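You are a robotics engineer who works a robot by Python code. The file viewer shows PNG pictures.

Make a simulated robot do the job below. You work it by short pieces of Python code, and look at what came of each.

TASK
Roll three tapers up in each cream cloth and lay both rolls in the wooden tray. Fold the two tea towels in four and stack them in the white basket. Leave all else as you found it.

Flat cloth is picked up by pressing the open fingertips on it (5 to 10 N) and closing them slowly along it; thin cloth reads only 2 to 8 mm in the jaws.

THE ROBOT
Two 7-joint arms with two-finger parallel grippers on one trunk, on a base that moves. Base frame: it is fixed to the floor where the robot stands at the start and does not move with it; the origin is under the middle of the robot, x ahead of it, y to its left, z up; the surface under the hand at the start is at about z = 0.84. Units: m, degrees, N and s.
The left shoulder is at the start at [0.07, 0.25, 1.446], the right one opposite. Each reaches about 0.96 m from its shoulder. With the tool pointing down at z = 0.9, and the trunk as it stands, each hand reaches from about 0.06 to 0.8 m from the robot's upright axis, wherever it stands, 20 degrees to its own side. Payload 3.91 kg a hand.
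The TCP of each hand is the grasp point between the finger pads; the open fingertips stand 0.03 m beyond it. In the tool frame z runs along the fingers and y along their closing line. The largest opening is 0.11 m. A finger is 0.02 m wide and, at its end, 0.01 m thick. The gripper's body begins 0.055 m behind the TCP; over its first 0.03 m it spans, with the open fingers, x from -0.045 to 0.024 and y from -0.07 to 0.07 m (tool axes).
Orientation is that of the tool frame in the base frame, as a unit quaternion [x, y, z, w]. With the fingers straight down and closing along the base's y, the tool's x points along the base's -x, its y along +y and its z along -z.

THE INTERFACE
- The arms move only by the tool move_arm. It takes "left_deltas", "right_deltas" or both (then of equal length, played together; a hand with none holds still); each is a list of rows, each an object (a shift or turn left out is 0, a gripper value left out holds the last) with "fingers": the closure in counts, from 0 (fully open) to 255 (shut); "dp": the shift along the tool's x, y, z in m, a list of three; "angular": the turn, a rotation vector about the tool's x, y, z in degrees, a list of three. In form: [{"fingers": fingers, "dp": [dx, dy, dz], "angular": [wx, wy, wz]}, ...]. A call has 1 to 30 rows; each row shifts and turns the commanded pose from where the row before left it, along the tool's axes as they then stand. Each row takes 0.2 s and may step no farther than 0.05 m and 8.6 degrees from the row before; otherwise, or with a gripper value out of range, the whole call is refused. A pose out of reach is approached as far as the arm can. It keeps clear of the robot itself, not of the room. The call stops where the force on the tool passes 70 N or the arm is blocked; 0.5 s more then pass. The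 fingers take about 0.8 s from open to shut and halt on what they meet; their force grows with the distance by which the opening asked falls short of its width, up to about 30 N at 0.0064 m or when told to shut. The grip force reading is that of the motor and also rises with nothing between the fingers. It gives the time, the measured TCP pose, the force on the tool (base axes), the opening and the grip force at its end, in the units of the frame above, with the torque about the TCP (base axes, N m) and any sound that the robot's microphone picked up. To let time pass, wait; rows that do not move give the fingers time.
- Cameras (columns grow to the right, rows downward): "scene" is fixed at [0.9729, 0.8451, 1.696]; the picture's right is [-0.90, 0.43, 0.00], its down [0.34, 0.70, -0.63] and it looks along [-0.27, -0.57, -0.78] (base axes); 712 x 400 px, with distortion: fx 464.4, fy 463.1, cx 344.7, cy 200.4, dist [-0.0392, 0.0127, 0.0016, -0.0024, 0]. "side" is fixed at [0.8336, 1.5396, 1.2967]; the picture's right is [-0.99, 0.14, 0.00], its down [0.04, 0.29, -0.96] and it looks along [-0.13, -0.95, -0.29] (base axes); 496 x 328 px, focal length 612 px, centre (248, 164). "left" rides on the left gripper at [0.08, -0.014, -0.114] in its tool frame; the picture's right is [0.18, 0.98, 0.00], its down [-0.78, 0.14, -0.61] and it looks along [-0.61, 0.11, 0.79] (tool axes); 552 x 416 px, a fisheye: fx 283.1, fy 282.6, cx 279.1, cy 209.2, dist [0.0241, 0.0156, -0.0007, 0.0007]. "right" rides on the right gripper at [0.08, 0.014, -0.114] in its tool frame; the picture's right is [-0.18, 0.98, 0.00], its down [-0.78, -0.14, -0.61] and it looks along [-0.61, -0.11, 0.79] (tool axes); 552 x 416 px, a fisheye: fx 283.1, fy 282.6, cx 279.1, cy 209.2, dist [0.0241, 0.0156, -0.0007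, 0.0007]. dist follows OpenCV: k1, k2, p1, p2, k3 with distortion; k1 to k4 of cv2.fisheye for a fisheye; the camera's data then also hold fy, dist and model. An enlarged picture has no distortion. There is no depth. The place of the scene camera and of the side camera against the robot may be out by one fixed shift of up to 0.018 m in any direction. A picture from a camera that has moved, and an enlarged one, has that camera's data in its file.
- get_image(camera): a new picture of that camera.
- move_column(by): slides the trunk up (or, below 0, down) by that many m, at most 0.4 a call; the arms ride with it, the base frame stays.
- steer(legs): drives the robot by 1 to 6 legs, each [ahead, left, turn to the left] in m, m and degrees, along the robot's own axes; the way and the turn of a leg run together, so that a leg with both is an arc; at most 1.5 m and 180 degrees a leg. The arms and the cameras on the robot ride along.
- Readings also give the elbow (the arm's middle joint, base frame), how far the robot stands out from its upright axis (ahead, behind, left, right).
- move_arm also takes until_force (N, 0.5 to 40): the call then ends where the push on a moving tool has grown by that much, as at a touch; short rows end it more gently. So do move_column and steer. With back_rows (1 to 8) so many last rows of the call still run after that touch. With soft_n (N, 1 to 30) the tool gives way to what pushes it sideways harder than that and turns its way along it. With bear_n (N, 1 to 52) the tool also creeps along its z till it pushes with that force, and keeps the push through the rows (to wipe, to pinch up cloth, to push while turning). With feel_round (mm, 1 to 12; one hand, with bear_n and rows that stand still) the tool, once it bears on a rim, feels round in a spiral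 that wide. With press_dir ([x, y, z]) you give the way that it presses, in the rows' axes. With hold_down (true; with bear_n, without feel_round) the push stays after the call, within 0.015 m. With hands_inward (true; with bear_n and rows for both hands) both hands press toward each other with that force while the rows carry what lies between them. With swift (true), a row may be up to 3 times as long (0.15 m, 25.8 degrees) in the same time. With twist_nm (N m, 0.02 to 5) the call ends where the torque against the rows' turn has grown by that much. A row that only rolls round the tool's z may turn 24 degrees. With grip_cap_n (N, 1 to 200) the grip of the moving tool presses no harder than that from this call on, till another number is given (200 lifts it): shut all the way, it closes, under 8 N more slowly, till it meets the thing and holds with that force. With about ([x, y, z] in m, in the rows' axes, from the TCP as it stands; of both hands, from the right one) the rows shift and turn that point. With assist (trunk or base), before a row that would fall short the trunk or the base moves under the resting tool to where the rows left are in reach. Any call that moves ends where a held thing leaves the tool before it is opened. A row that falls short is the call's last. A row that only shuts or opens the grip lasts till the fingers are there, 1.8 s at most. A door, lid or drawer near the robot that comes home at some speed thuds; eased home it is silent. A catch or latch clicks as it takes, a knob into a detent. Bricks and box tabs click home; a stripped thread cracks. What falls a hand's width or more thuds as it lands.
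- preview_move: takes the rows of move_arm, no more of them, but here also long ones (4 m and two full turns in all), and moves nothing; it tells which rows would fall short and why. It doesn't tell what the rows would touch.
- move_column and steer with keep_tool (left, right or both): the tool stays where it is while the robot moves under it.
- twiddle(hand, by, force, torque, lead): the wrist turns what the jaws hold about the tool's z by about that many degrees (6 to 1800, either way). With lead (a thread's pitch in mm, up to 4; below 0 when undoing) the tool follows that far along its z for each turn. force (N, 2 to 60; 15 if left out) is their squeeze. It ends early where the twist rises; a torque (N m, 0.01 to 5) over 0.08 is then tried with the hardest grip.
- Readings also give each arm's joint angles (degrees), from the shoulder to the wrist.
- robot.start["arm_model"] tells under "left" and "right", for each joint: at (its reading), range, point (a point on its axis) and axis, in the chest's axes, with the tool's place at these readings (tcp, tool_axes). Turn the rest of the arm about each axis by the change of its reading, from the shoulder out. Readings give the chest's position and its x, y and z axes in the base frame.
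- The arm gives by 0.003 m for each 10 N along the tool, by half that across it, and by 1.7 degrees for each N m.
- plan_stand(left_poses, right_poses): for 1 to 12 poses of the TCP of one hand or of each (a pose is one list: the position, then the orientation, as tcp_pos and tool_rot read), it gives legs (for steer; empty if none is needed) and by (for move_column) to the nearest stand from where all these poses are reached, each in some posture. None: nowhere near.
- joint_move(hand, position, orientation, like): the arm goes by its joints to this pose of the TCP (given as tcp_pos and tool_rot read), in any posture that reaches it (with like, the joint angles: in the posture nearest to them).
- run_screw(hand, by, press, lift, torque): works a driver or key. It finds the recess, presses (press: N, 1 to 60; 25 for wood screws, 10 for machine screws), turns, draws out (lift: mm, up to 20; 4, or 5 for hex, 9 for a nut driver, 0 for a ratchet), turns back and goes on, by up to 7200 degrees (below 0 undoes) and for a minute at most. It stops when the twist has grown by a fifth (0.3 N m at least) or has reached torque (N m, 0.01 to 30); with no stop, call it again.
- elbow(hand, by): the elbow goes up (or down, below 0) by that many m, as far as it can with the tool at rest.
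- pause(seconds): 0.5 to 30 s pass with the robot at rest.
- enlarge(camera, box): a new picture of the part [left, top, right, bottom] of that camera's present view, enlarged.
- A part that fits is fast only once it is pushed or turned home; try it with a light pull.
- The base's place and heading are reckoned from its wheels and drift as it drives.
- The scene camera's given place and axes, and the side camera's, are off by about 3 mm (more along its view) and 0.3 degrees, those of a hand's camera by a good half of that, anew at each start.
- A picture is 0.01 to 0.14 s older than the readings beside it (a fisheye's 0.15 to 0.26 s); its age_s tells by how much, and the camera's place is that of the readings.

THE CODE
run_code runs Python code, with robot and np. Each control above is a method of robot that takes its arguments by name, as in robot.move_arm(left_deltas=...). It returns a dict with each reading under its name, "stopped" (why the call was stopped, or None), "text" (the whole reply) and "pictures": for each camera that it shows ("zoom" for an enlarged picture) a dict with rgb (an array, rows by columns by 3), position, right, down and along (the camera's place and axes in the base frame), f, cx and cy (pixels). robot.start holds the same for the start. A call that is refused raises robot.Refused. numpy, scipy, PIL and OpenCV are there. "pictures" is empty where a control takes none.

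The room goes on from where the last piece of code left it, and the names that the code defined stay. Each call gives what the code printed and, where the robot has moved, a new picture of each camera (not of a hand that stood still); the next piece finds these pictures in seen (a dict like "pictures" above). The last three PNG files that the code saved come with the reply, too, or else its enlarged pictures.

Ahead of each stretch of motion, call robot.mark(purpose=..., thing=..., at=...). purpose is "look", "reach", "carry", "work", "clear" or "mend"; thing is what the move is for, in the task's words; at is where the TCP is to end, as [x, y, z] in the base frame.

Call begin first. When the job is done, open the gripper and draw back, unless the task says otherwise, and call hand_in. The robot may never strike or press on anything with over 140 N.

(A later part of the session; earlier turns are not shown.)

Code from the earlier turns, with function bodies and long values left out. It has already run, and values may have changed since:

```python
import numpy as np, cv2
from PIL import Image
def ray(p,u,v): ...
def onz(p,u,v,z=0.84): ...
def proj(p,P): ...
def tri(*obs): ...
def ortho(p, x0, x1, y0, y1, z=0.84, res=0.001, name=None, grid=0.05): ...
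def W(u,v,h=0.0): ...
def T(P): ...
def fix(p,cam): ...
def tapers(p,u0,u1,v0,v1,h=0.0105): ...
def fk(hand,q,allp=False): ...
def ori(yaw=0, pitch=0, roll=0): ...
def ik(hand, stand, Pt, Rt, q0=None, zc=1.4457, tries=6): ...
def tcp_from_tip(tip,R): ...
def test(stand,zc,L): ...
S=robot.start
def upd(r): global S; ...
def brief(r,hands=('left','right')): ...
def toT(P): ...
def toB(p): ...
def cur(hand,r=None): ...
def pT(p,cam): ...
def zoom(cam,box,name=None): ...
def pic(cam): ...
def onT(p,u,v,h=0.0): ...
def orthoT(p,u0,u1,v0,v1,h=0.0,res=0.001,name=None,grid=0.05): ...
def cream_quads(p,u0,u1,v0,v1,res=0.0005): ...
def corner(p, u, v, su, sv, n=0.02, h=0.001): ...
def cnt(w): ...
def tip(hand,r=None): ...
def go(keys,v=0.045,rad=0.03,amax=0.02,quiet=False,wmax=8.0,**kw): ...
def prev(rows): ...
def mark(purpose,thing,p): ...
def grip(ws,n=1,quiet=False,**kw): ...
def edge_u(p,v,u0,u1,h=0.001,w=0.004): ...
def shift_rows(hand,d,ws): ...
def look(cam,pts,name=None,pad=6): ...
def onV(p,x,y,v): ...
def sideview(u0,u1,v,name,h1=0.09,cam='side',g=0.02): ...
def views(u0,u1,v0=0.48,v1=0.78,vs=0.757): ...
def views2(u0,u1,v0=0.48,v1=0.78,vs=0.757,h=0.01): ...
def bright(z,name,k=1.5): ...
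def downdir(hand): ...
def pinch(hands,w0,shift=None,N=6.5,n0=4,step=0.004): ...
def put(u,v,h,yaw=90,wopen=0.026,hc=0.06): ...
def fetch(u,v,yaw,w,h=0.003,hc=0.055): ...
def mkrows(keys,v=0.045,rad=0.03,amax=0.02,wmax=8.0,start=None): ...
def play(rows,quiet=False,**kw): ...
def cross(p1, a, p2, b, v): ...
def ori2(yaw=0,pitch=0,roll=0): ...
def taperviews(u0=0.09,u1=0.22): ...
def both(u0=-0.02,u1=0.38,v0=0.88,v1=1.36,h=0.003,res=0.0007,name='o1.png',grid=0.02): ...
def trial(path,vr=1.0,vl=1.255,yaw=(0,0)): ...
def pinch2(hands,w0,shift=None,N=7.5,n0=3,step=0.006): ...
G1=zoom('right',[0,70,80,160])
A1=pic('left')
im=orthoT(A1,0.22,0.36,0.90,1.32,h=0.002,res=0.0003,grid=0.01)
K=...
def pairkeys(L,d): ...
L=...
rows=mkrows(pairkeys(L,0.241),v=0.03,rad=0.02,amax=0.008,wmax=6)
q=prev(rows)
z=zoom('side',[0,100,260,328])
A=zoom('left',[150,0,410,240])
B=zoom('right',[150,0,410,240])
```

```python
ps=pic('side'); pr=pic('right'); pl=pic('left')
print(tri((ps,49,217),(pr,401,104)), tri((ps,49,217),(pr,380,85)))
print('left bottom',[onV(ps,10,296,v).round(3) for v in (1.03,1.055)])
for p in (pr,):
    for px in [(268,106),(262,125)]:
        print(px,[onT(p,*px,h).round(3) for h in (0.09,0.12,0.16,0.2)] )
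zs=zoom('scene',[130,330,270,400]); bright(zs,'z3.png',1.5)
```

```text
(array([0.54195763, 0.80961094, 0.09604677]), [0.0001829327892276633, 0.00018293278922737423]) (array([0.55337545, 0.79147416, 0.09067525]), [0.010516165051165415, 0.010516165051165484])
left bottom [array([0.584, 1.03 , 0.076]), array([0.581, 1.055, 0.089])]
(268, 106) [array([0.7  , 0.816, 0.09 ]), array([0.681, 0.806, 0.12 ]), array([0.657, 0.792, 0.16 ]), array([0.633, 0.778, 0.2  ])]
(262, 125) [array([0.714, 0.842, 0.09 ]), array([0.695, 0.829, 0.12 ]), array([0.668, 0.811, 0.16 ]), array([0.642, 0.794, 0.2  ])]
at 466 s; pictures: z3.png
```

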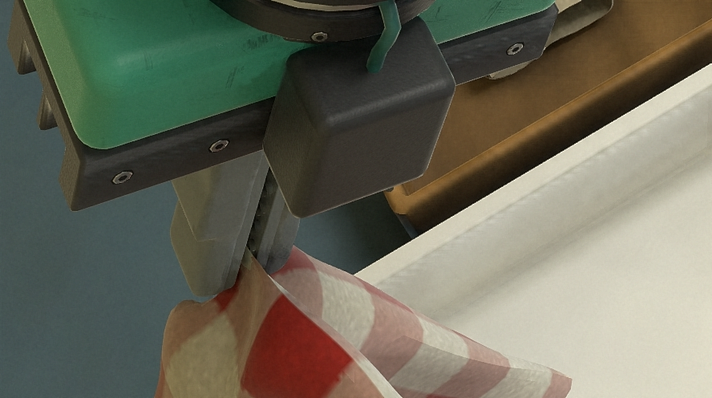

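```python
KR=[((0.705,0.80,0.25),ori2(108,0,-42)),((0.715,0.80,0.198),ori2(110,0,-44)),((0.60,0.795,0.172),ori2(96,0,-34)),((0.50,0.794,0.095),ori2(91,0,-32)),((0.446,0.794,0.038),ori2(90,0,-33)),((0.423,0.794,0.018),ori2(90,0,-33))]
KL=[((0.62,1.025,0.25),ori2(98,0,-32)),((0.625,1.023,0.205),ori2(100,0,-34)),((0.575,1.0345,0.155),ori2(94,0,-32)),((0.495,1.035,0.088),ori2(91,0,-32)),((0.444,1.035,0.037),ori2(90,0,-33)),((0.422,1.035,0.018),ori2(90,0,-33))]
K={'right':[(p,R,None) for p,R in KR],'left':[(p,R,None) for p,R in KL]}
rows=mkrows(K,v=[0.022,0.015,0.018,0.02,0.014,0.008],rad=0.015,amax=0.008,wmax=6); q=prev(rows)
if 'every row' in q['text']:
    r=play(rows)
    z=zoom('side',[0,180,260,328]); bright(z,'z2.png',1.2)
    both(0.33,0.70,0.70,1.13,h=0.008,res=0.0006)
```

```text
32 rows: every row is in reach
t 474.1 stopped: None
  right tip [0.423  0.7955 0.0192] z [ 0.55  0.   -0.84] y [-0.84 -0.   -0.55] F [0.3, -0.1, 1.5] w 0.0024 g 6.7 q [49.9, 43.2, -93.9, 86.6, 20.2, -44.3, -11.9] el [0.1  0.56 0.41]
  left tip [0.4221 1.0374 0.0179] z [ 0.55  0.   -0.84] y [-0.84  0.   -0.55] F [-0.1, -0.9, -0.3] w 0.0028 g 11.1 q [32.9, 5.5, -66.4, 70.8, 2.0, -65.8, 155.3] el [0.09 1.34 0.27]
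at 474 s; pictures: scene, right, left, side, z2.png, o1.png
```

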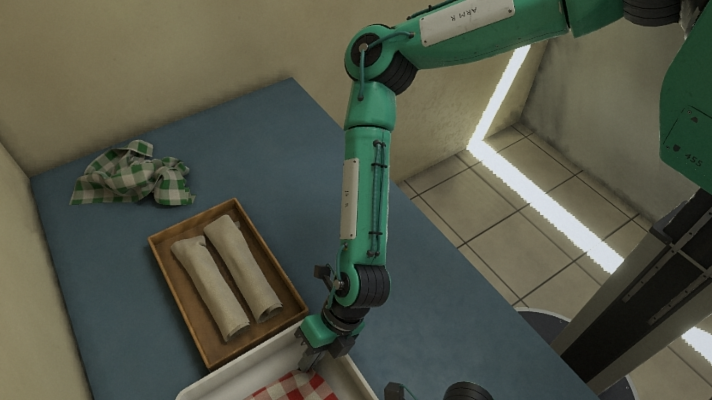

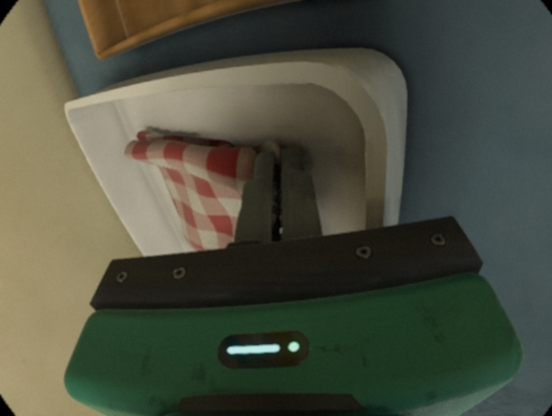

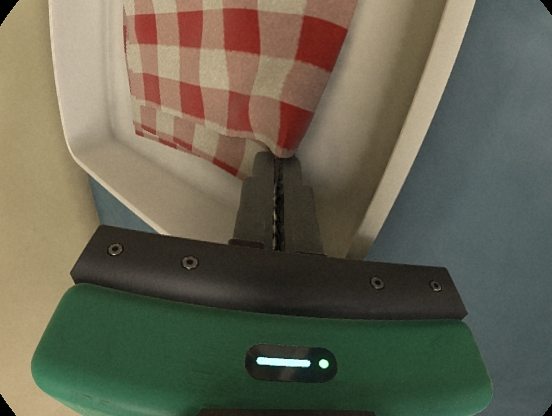

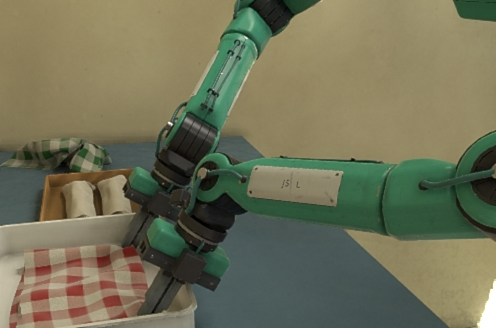

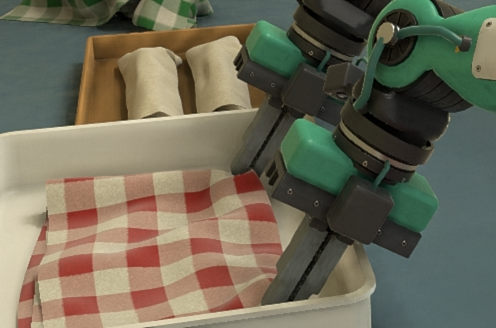

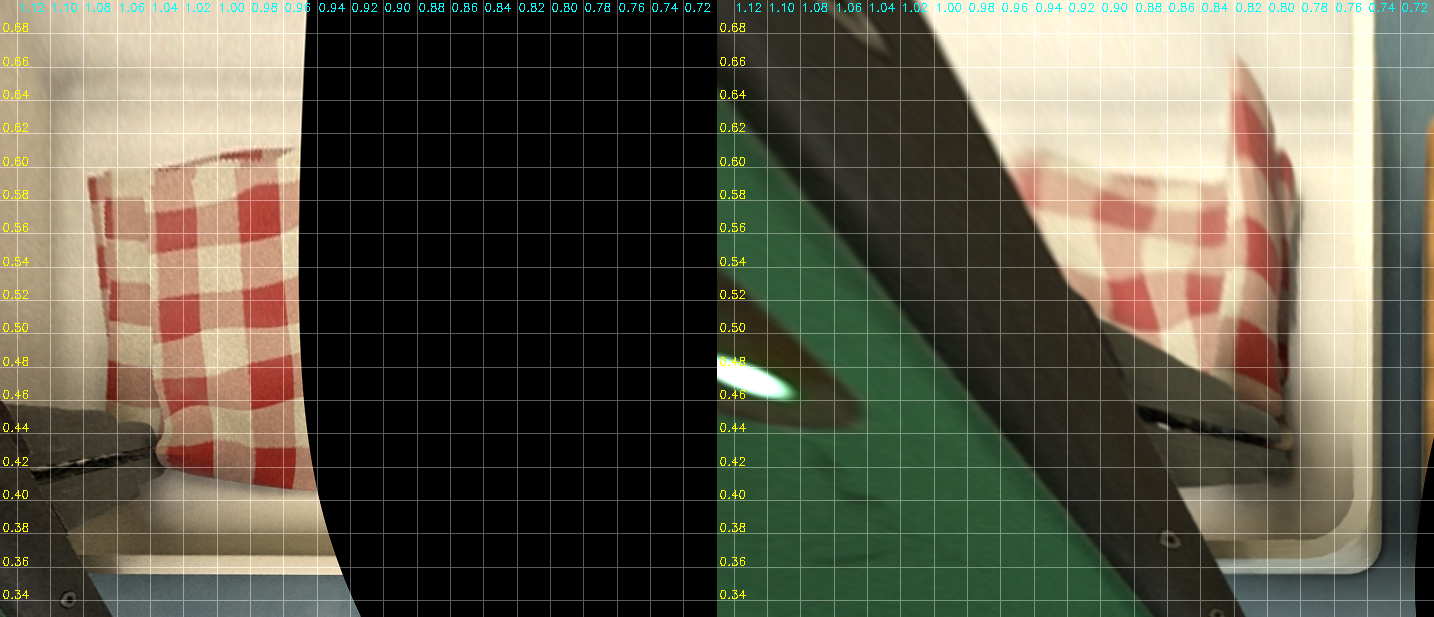

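```python
mark('clear','red tea towel',(0.38,0.914,0.13))
K={'right':[((0.4205,0.795,0.023),None,0.011),((0.403,0.795,0.05),None,0.014),((0.39,0.795,0.09),ori(90,-25),0.02),((0.41,0.79,0.13),ori(90,-10),0.03)],
   'left':[((0.4195,1.037,0.022),None,0.011),((0.402,1.039,0.049),None,0.014),((0.39,1.042,0.09),ori(88,-25),0.02),((0.41,1.05,0.13),ori(80,-10),0.03)]}
rows=mkrows(K,v=[0.003,0.012,0.02,0.02],rad=0.01); q=prev(rows); assert 'every row' in q['text']
r=play(rows)
z=zoom('side',[0,200,220,328]); bright(z,'z2.png',1.2)
both(0.33,0.70,0.70,1.13,h=0.012,res=0.0006)
```

```text
11 rows: every row is in reach
t 477.4 stopped: None
  right tip [0.4103 0.7895 0.1294] z [ 0.18  0.01 -0.98] y [-0.98 -0.   -0.18] F [-0.1, 0.0, 0.1] w 0.0304 g 0.1 q [66.1, 46.6, -94.5, 92.5, 62.9, -62.8, -36.7] el [0.13 0.54 0.49]
  left tip [0.4105 1.0491 0.1289] z [ 0.17  0.   -0.98] y [-0.97  0.18 -0.17] F [0.1, -0.4, 0.3] w 0.0308 g 0.1 q [40.4, 5.0, -55.2, 78.3, 27.1, -92.8, 131.4] el [0.13 1.33 0.31]
at 477 s; pictures: scene, right, left, side, z2.png, o1.png
```

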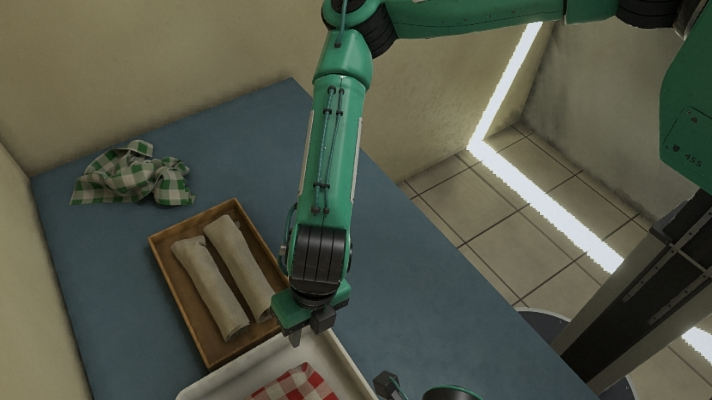

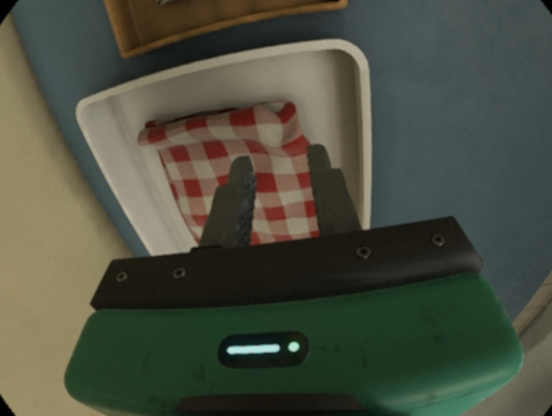

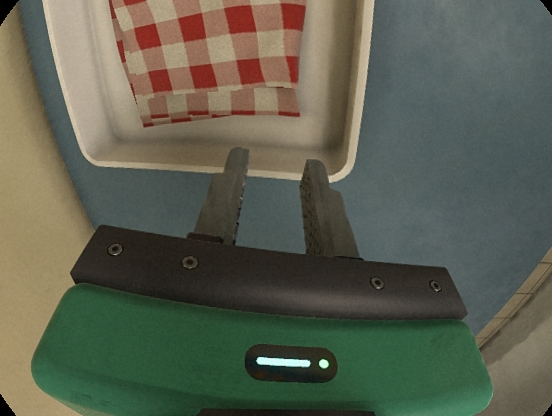

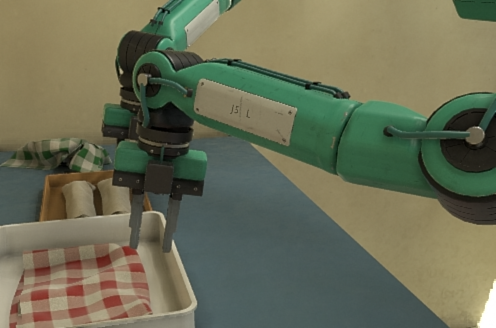

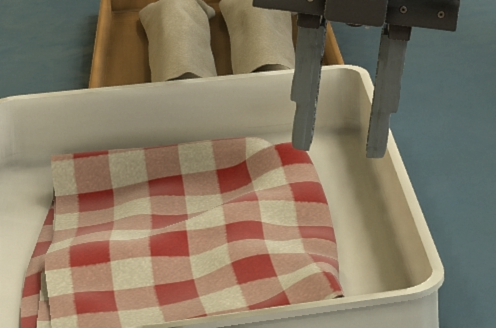

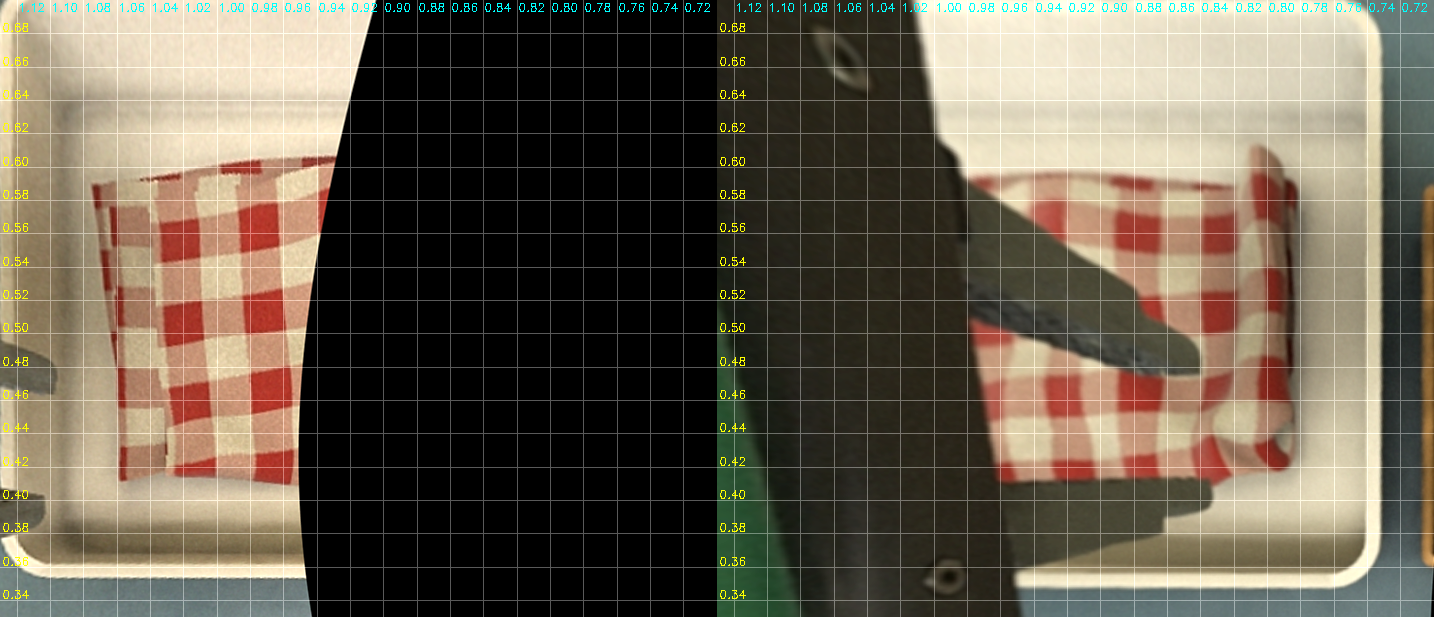

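```python
Z1=zoom('scene',[66,135,186,212]); Z2=zoom('scene',[130,145,205,212]); Z3=zoom('side',[0,128,120,180])
def big(z,name,k=1.7,s=2): Image.fromarray(np.clip(cv2.resize(z['rgb'],None,fx=s,fy=s,interpolation=cv2.INTER_CUBIC).astype(float)*k,0,255).astype(np.uint8)).save(name)
big(Z1,'z1.png'); big(Z2,'z2.png'); big(Z3,'z3.png')
print(Z1['rgb'].shape,Z3['rgb'].shape)
```

```text
(398, 712, 3) (328, 496, 3)
at 477 s; pictures: z1.png, z2.png, z3.png
```

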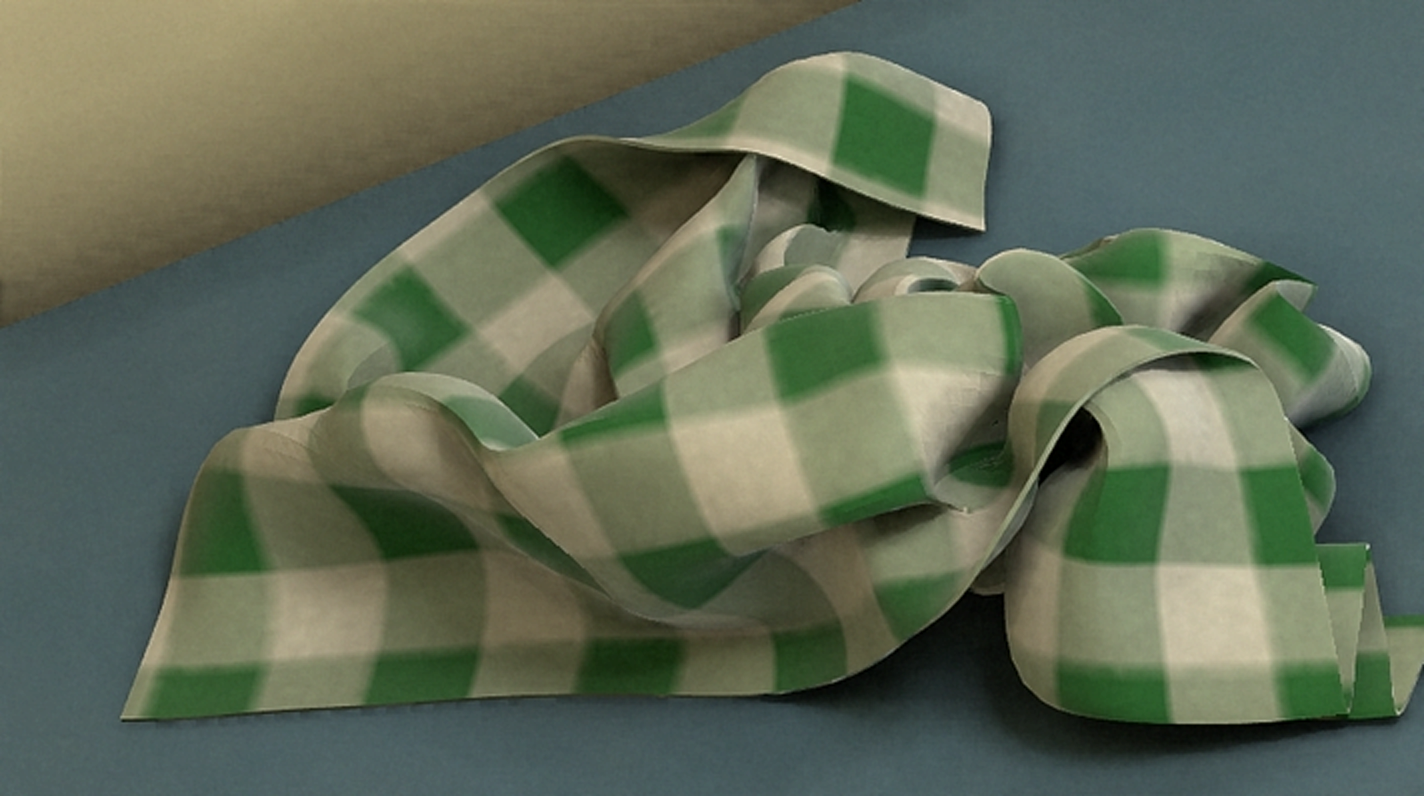

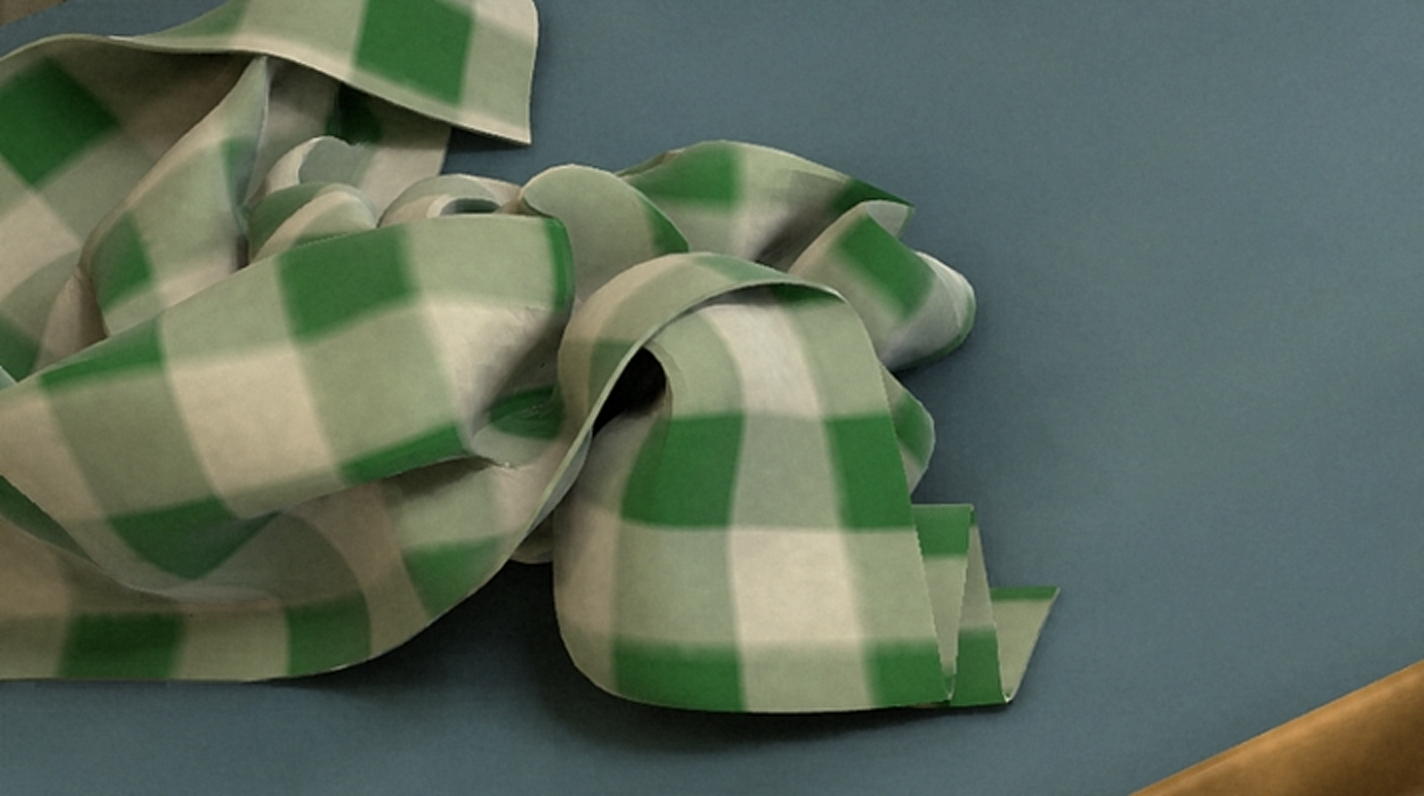

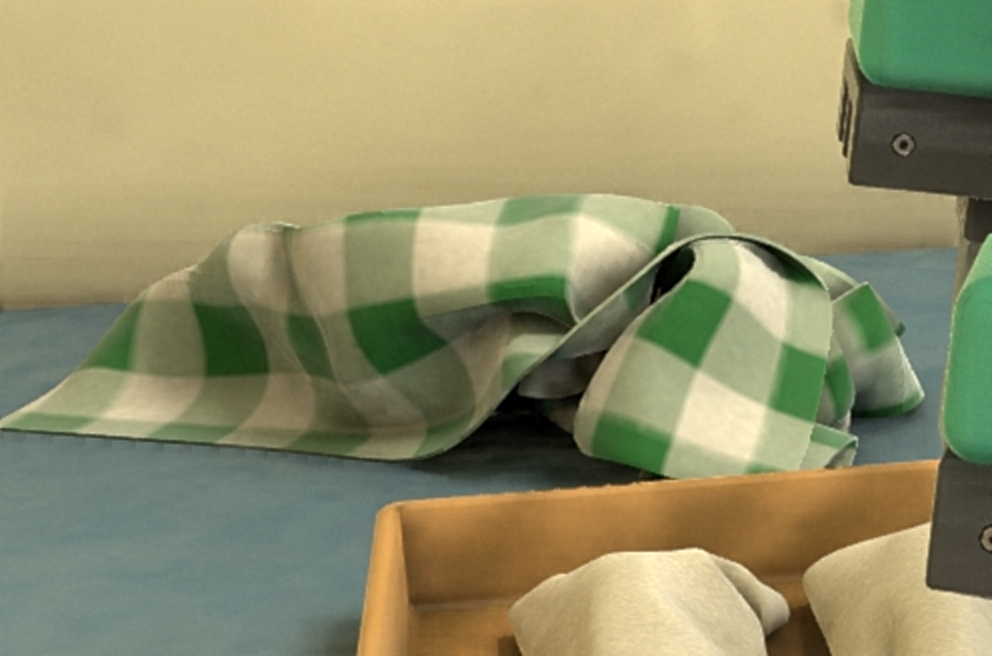

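```python
def P(z,x,y,s=2): return (z,(x+0.5)/s-0.5,(y+0.5)/s-0.5)
print('C1',tri(P(Z1,122,719),(G1,465,430)), tri(P(Z1,122,719),P(Z3,0,429)))
print('C2',tri(P(Z1,985,231),(G1,97,255)),tri(P(Z1,985,231),(G1,163,259)),tri(P(Z1,990,105),(G1,97,255)))
print('C3',tri(P(Z2,1058,588),(G1,283,156)))
print('pleat',tri(P(Z2,972,507),(G1,262,177)),tri(P(Z2,1010,700),(G1,338,177)))
print('C4?',tri(P(Z2,914,206),(G1,140,183)),tri(P(Z2,972,300),(G1,155,162)))
im1=orthoT(G1,0.36,0.74,-0.02,0.36,h=0.01,res=0.0005,grid=0.02); im2=orthoT(zoom('scene',[60,125,210,215]),0.36,0.74,-0.02,0.36,h=0.01,res=0.0005,grid=0.02)
Image.fromarray(np.clip(np.hstack([im1,im2])*1.7,0,255).astype(np.uint8)).save('o1.png'); print(G1['position'])
```

```text
C1 (array([0.69669877, 0.1509171 , 0.00715735]), [0.0004157003984326942, 0.0004157003984327661]) (array([ 0.69633215,  0.14217447, -0.00142402]), [0.0021227729731263124, 0.002122772973126598])
C2 (array([ 0.47089591,  0.0701633 , -0.00493351]), [0.016083231127558432, 0.016083231127558363]) (array([0.47768766, 0.10852985, 0.00900337]), [0.00024836694624859334, 0.0002483669462484426]) (array([0.46211182, 0.07164601, 0.01454352]), [7.919873886314285e-05, 7.919873886306347e-05])
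C3 (array([0.42966276, 0.29419067, 0.01059228]), [0.0006834548967218043, 0.0006834548967220408])
pleat (array([0.43674892, 0.26933063, 0.01686982]), [0.00024793413921042227, 0.000247934139210298]) (array([0.44902044, 0.31909606, 0.01373637]), [0.00048371519577974735, 0.0004837151957798577])
C4? (array([0.41752461, 0.19812036, 0.03210832]), [0.0005117296877969229, 0.0005117296877969774]) (array([0.41419493, 0.20791597, 0.01315603]), [0.0017357767604764805, 0.001735776760476485])
[0.19769725 0.98104241 0.6662    ]
at 477 s; pictures: o1.png
```

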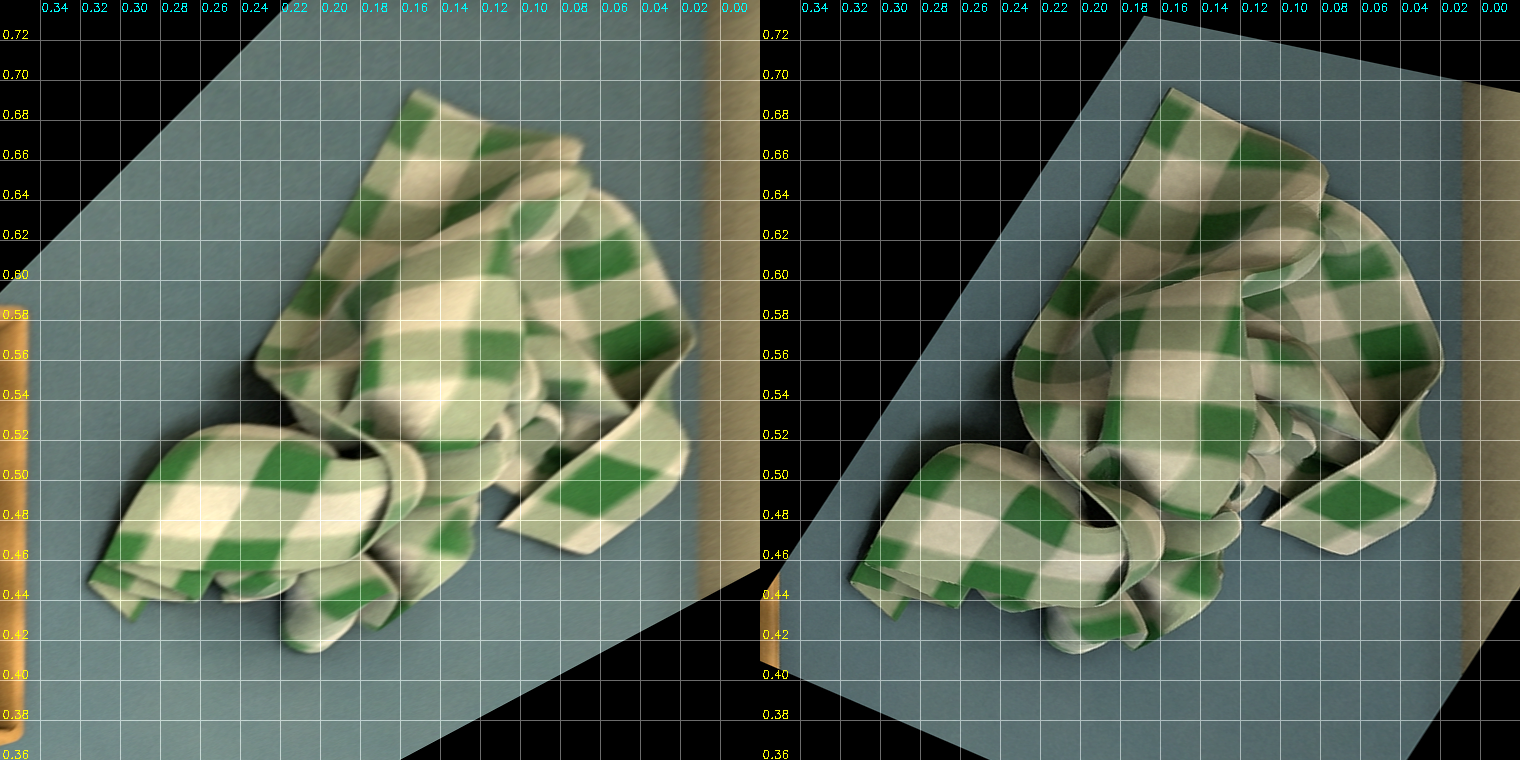

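```python
mark('reach','green tea towel',(0.448,0.295,0.0))
ZS=look('scene',[(0.35,0.36,0.035),(0.57,0.36,0.035),(0.35,0.45,0.035),(0.57,0.45,0.035)])
r=upd(robot.steer(legs=[[0.0,-0.205,0]])); brief(r); print(r['robot x, y, heading'])
K={'right':[((0.41,0.45,0.13),ori(40,-14),0.06),((0.425,0.33,0.11),ori2(-10,-20),0.07),((0.432,0.30,0.075),ori2(-15,-20),0.07)],
   'left':[((0.33,0.92,0.17),ori(50,-10),0.03),((0.2,1.02,0.2),ori(10,-10),0.03),((0.15,1.05,0.2),ori(0,-10),0.03)]}
rows=mkrows(K,v=[0.045,0.04,0.02],rad=0.03); q=prev(rows); assert 'every row' in q['text']
r=play(rows)
B=pic('right'); B2=zoom('right',[130,30,430,270]); bright(B2,'zr.png',1.7)
im1=orthoT(B2,0.36,0.56,0.14,0.42,h=0.01,res=0.0004,grid=0.02); im2=orthoT(Z2,0.36,0.56,0.14,0.42,h=0.01,res=0.0004,grid=0.02)
Image.fromarray(np.clip(np.hstack([im1,im2])*1.7,0,255).astype(np.uint8)).save('o1.png')
```

```text
t 479.7 stopped: None
  left tip [0.4108 0.8472 0.1292] z [ 0.17  0.   -0.98] y [-0.97  0.18 -0.17] F [0.2, -0.2, 0.0] w 0.0308 g 0.1 q [40.4, 5.1, -55.2, 78.5, 27.1, -92.8, 131.4] el [0.13 1.13 0.31]
  right tip [0.4101 0.587  0.1294] z [ 0.18  0.   -0.98] y [-0.98 -0.   -0.18] F [0.3, -0.3, 0.0] w 0.0304 g 0.1 q [66.1, 46.7, -94.5, 92.5, 62.9, -62.8, -36.7] el [0.13 0.34 0.49]
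[0.2791, 0.5195, 7.7]
17 rows: every row is in reach
t 484.3 stopped: None
  right tip [0.433  0.3006 0.0745] z [ 0.33 -0.08 -0.94] y [0.25 0.97 0.01] F [0.3, -0.3, 0.1] w 0.0696 g 0.0 q [51.2, 60.0, -81.0, 69.9, 67.3, -42.3, 33.8] el [0.04 0.28 0.47]
  left tip [0.1504 1.0506 0.2007] z [ 0.18  0.   -0.98] y [0. 1. 0.] F [0.3, -0.6, -0.2] w 0.0308 g 0.0 q [33.8, 50.3, -69.6, 138.7, 38.5, -95.4, 77.6] el [0.02 1.41 0.38]
at 484 s; pictures: scene, right, left, side, zr.png, o1.png
```

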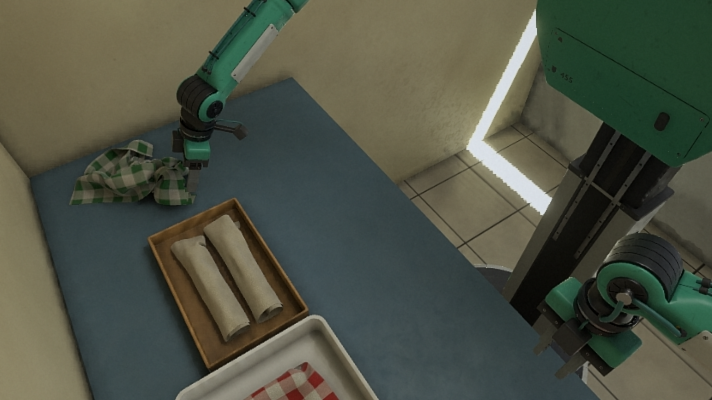

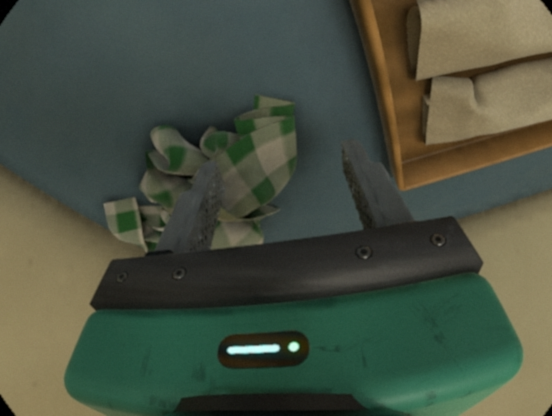

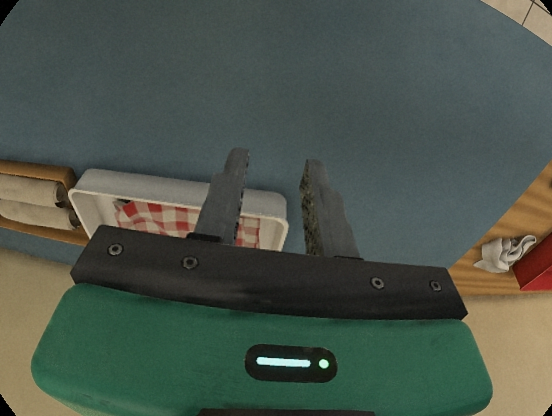

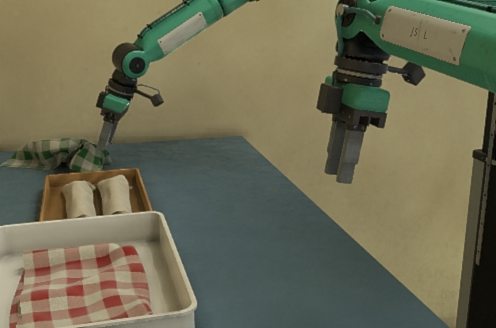

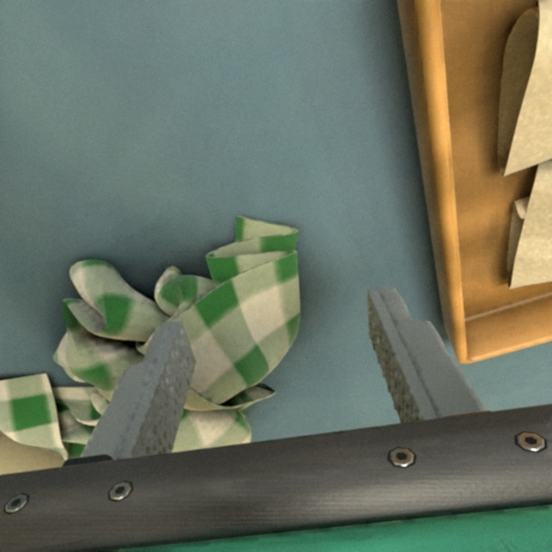

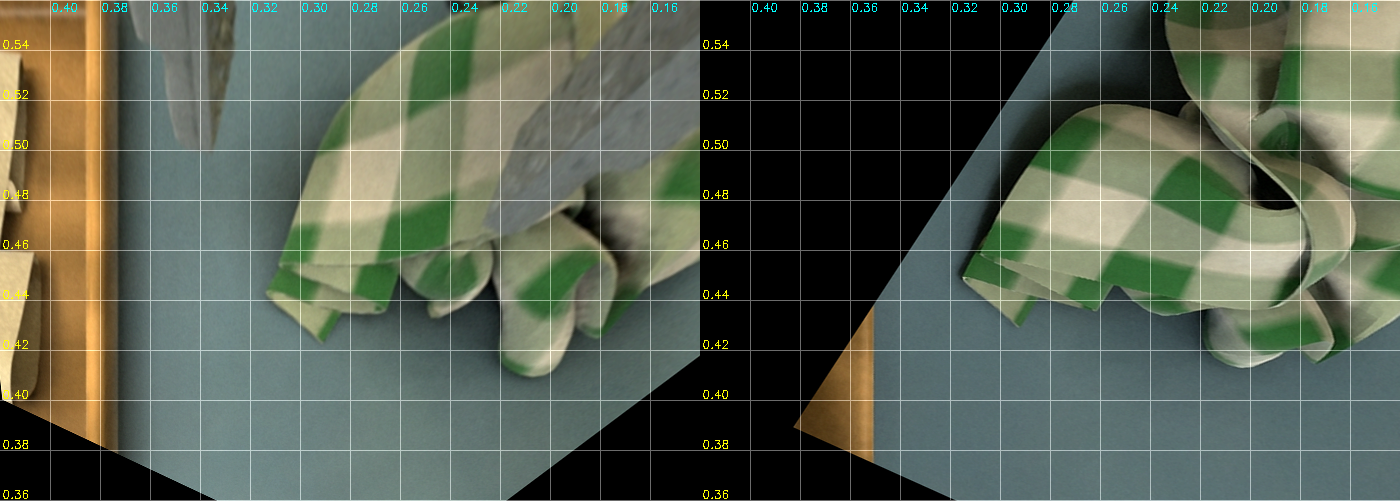

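```python
go({'right':[((0.442,0.294,0.03),ori2(-8,-18),0.058),((0.444,0.2935,0.008),ori2(-8,-18),0.058)]},v=[0.018,0.008],rad=0.005)
r=pinch2(['right'],0.058,None,N=4,n0=2,step=0.01)
B2=zoom('right',[170,60,390,240]); bright(B2,'zr.png',1.7)
zs=zoom('scene',[130,145,230,225]); bright(zs,'z3.png',1.7)
```

```text
t 486.0 stopped: None
  right tip [0.4443 0.2934 0.0077] z [ 0.31 -0.03 -0.95] y [0.14 0.99 0.01] F [0.2, -0.1, 0.3] w 0.0576 g 0.0 q [47.6, 51.1, -78.9, 52.7, 78.3, -38.4, 12.3] el [0.07 0.32 0.43]
t 493.5 stopped: None
  right tip [0.4441 0.2933 0.0028] z [ 0.31 -0.04 -0.95] y [0.13 0.99 0.  ] F [-0.4, -0.1, 3.6] w 0.0012 g 0.5 q [47.3, 50.3, -78.7, 51.3, 78.6, -38.3, 11.0] el [0.07 0.32 0.42]
at 494 s; pictures: scene, right, side, zr.png, z3.png
```

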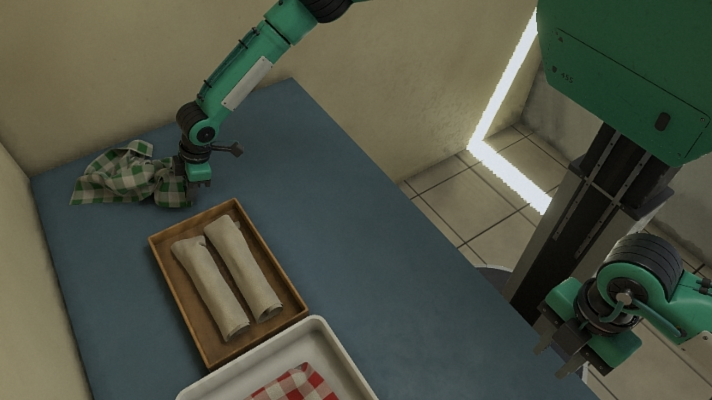

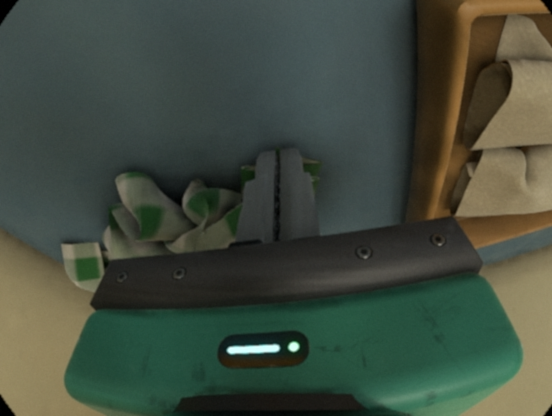

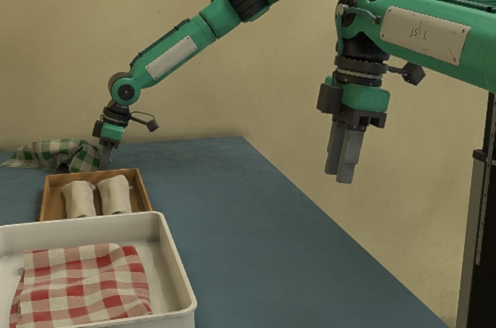

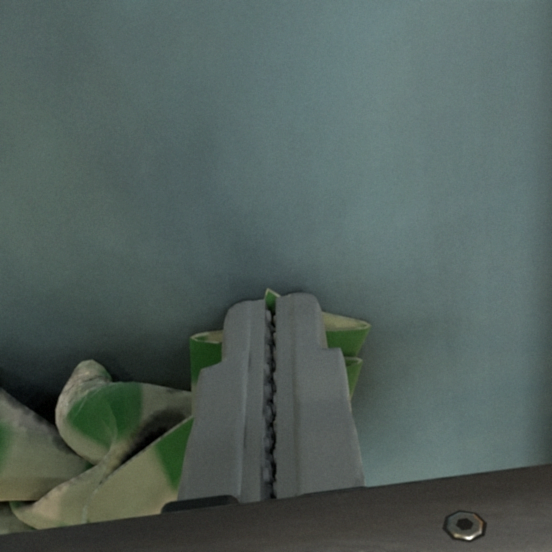

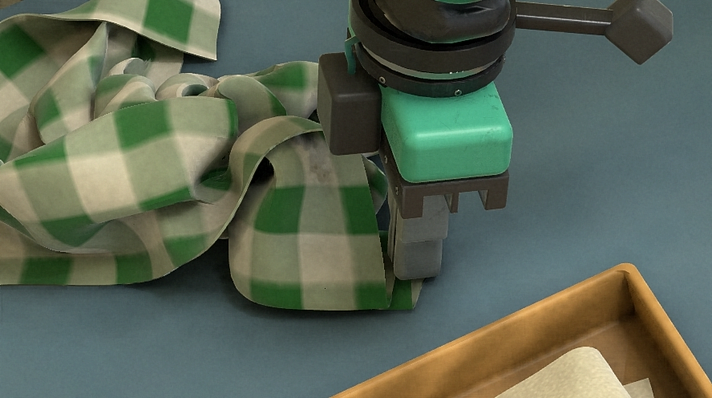

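```python
t=tip('right'); print(t, proj(zs,t), onT(zs,395,278,0.003), onT(zs,440,279,0.003), onT(zs,415,308,0.01))
print(onT(B2,271,290,0.003),onT(B2,271,290,0.012),onT(B2,370,325,0.012),onT(B2,191,336,0.012),onT(B2,270,300,0.0))
B3=zoom('right',[235,125,325,205]); bright(B3,'zr.png',1.9)
zs2=zoom('scene',[165,185,215,215]); bright(zs2,'z3.png',1.9)
z=zoom('side',[70,135,130,175]); bright(z,'z2.png',1.7)
print(S['right_grasp_force'],S['right_gripper_width'])
```

```text
[0.44411224 0.29328408 0.00275952] [[414.55599515 269.32561556]] [0.45408533 0.29344157 0.003     ] [0.43609237 0.30599527 0.003     ] [0.45348687 0.32256336 0.01      ]
[0.4303849  0.29706424 0.003     ] [0.42223242 0.29912183 0.012     ] [0.44145823 0.31826358 0.012     ] [0.42957708 0.276463   0.012     ] [4.36253178e-01 2.95111724e-01 1.38777878e-17]
0.5 0.0012
at 494 s; pictures: zr.png, z3.png, z2.png
```

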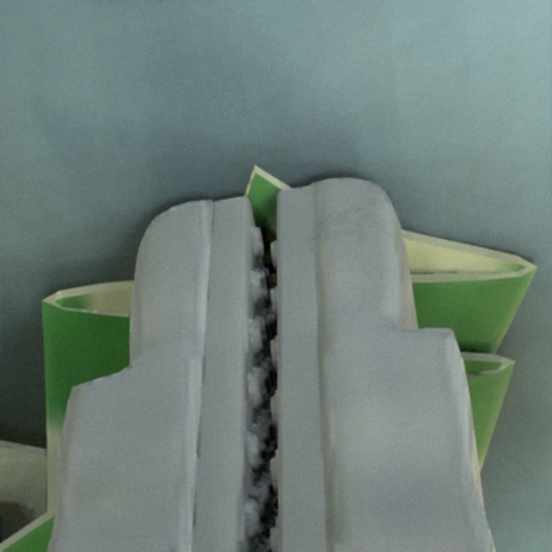

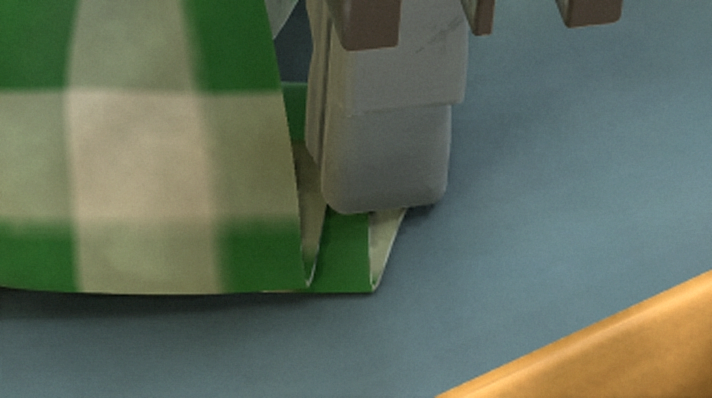

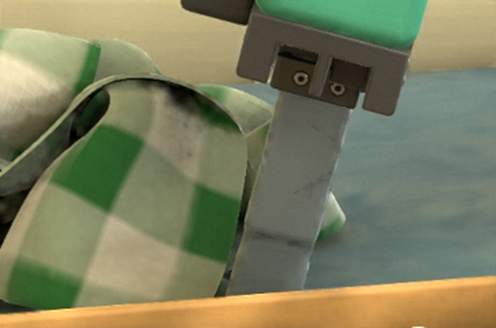

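```python
print('left turn',tri((B3,537,266),(zs2,373,291)))
print('upper turn',tri((B3,514,362),(zs2,311,287)))
print('right turn',tri((B3,43,298),(zs2,305,85)))
print('finger near-left corner',tri((B3,375,186),(zs2,444,203)))
print('finger step',tri((B3,458,328),(zs2,464,101)))
R=cur('right')[1]; print('model step',tip('right')-0.025*R[:,2]+0.01*R[:,0]+0.017*R[:,1])
print('old', onT(Z2,505,350,0.012), onT(zs2,373,291,0.012))
```

```text
left turn (array([0.45324248, 0.31729427, 0.00258277]), [0.0012912992409828742, 0.0012912992409828252])
upper turn (array([0.46258205, 0.3129218 , 0.0057479 ]), [0.0010530199457720053, 0.0010530199457722245])
right turn (array([0.44485342, 0.26675025, 0.00067431]), [0.004310943446849266, 0.004310943446849407])
finger near-left corner (array([0.43529422, 0.30567212, 0.00409177]), [0.0006573735739202257, 0.0006573735739202427])
finger step (array([0.42598952, 0.31151164, 0.03178172]), [0.0014223959274840597, 0.0014223959274841393])
model step [0.42931758 0.31239237 0.02349575]
old [0.44872059 0.31707395 0.012     ] [0.45456486 0.32416044 0.012     ]
at 494 s; pictures: none, as the robot has not moved
```

```python
mark('mend','green tea towel',(0.478,0.285,0.0))
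go({'right':[((0.444,0.293,0.045),None,0.05),((0.476,0.285,0.05),None,0.072),((0.479,0.285,0.008),None,0.072)]},v=[0.018,0.015,0.012],rad=0.012)
r=pinch2(['right'],0.072,None,N=7,n0=3,step=0.01)
B2=zoom('right',[170,60,390,240]); bright(B2,'zr.png',1.7)
zs=zoom('scene',[130,145,230,225]); bright(zs,'z3.png',1.7)
```

```text
t 495.6 stopped: None
  right tip [0.4791 0.2856 0.0067] z [ 0.31 -0.04 -0.95] y [ 0.13  0.99 -0.  ] F [0.2, 0.1, 1.6] w 0.072 g 0.1 q [49.0, 44.5, -74.8, 40.3, 81.3, -40.7, 2.4] el [0.1  0.35 0.41]
t 499.4 stopped: None
  right tip [0.4792 0.2857 0.0048] z [ 0.32 -0.04 -0.95] y [0.14 0.99 0.01] F [0.4, 0.1, 5.7] w 0.0068 g 17.6 q [48.5, 44.2, -74.0, 39.7, 81.7, -40.2, 1.7] el [0.1  0.35 0.41]
at 500 s; pictures: scene, right, side, zr.png, z3.png
```

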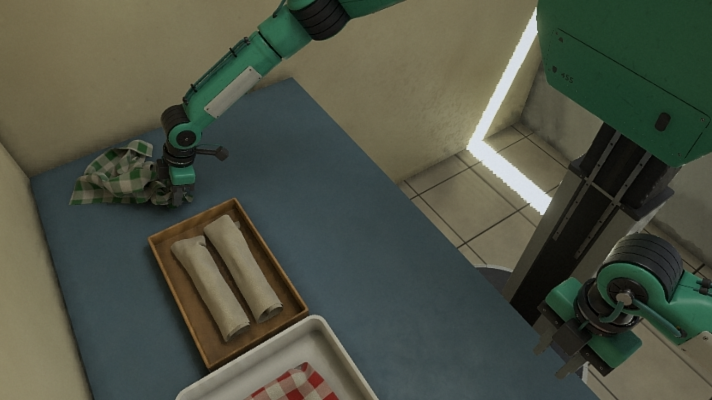

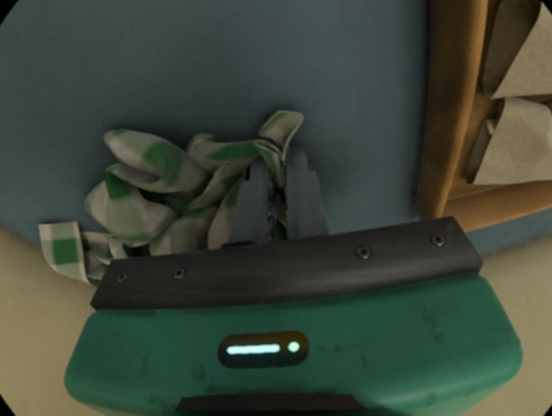

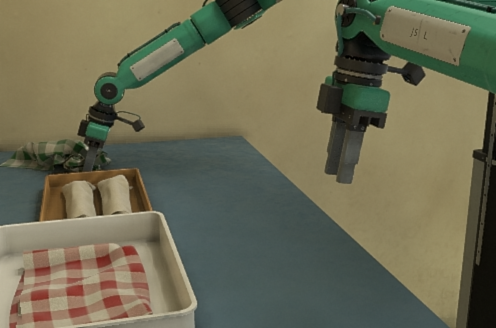

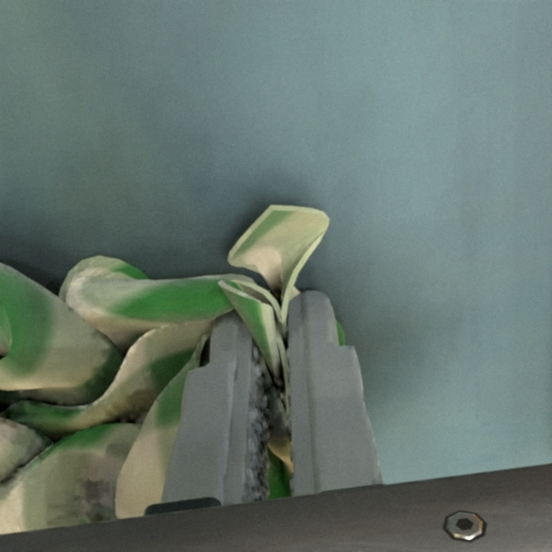

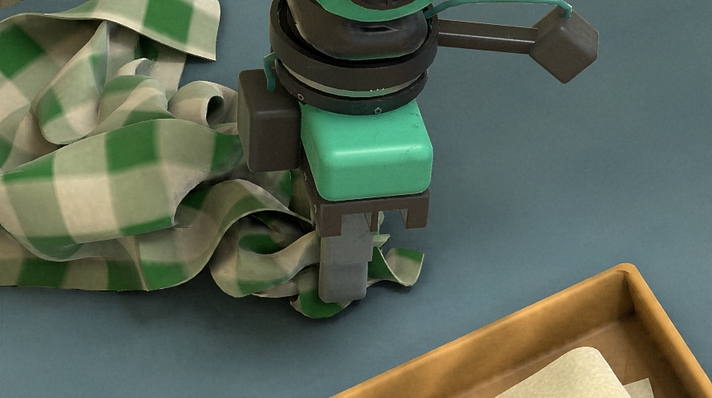

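```python
mark('work','green tea towel (shake it out)',(0.24,0.68,0.68))
K={'right':[((0.472,0.283,0.06),None,0.0),((0.42,0.27,0.35),ori2(-15,-32),None),((0.30,0.33,0.62),ori2(-15,-45),None),((0.25,0.48,0.69),ori2(-5,-48),None),((0.24,0.68,0.69),ori2(10,-50),None)]}
rows=mkrows(K,v=[0.02,0.04,0.04,0.035,0.028],rad=0.05,amax=0.008); q=prev(rows)
if 'every row' in q['text']:
    r=play(rows); r=upd(robot.pause(seconds=1.0))
    def hangviews(u=0.24,v=0.68,d=0.14,h0=0.0,h1=0.6):
        pts=[(u+a,v+b,h) for a in (-d,d) for b in (-d,d) for h in (h0,h1)]
        z=look('side',pts); zs=look('scene',pts); big(z,'z2.png',1.5); big(zs,'z3.png',1.6); return z,zs
    z,zs=hangviews()
```

```text
33 rows: every row is in reach
t 508.4 stopped: None
  right tip [0.2374 0.6773 0.6877] z [ 0.75  0.14 -0.64] y [-0.18  0.98  0.  ] F [0.4, -0.5, -0.2] w 0.0044 g 30.0 q [109.0, 53.4, -57.2, 139.7, 85.1, -100.2, 74.1] el [0.1 0.3 0.7]
at 510 s; pictures: scene, right, side, z2.png, z3.png
```

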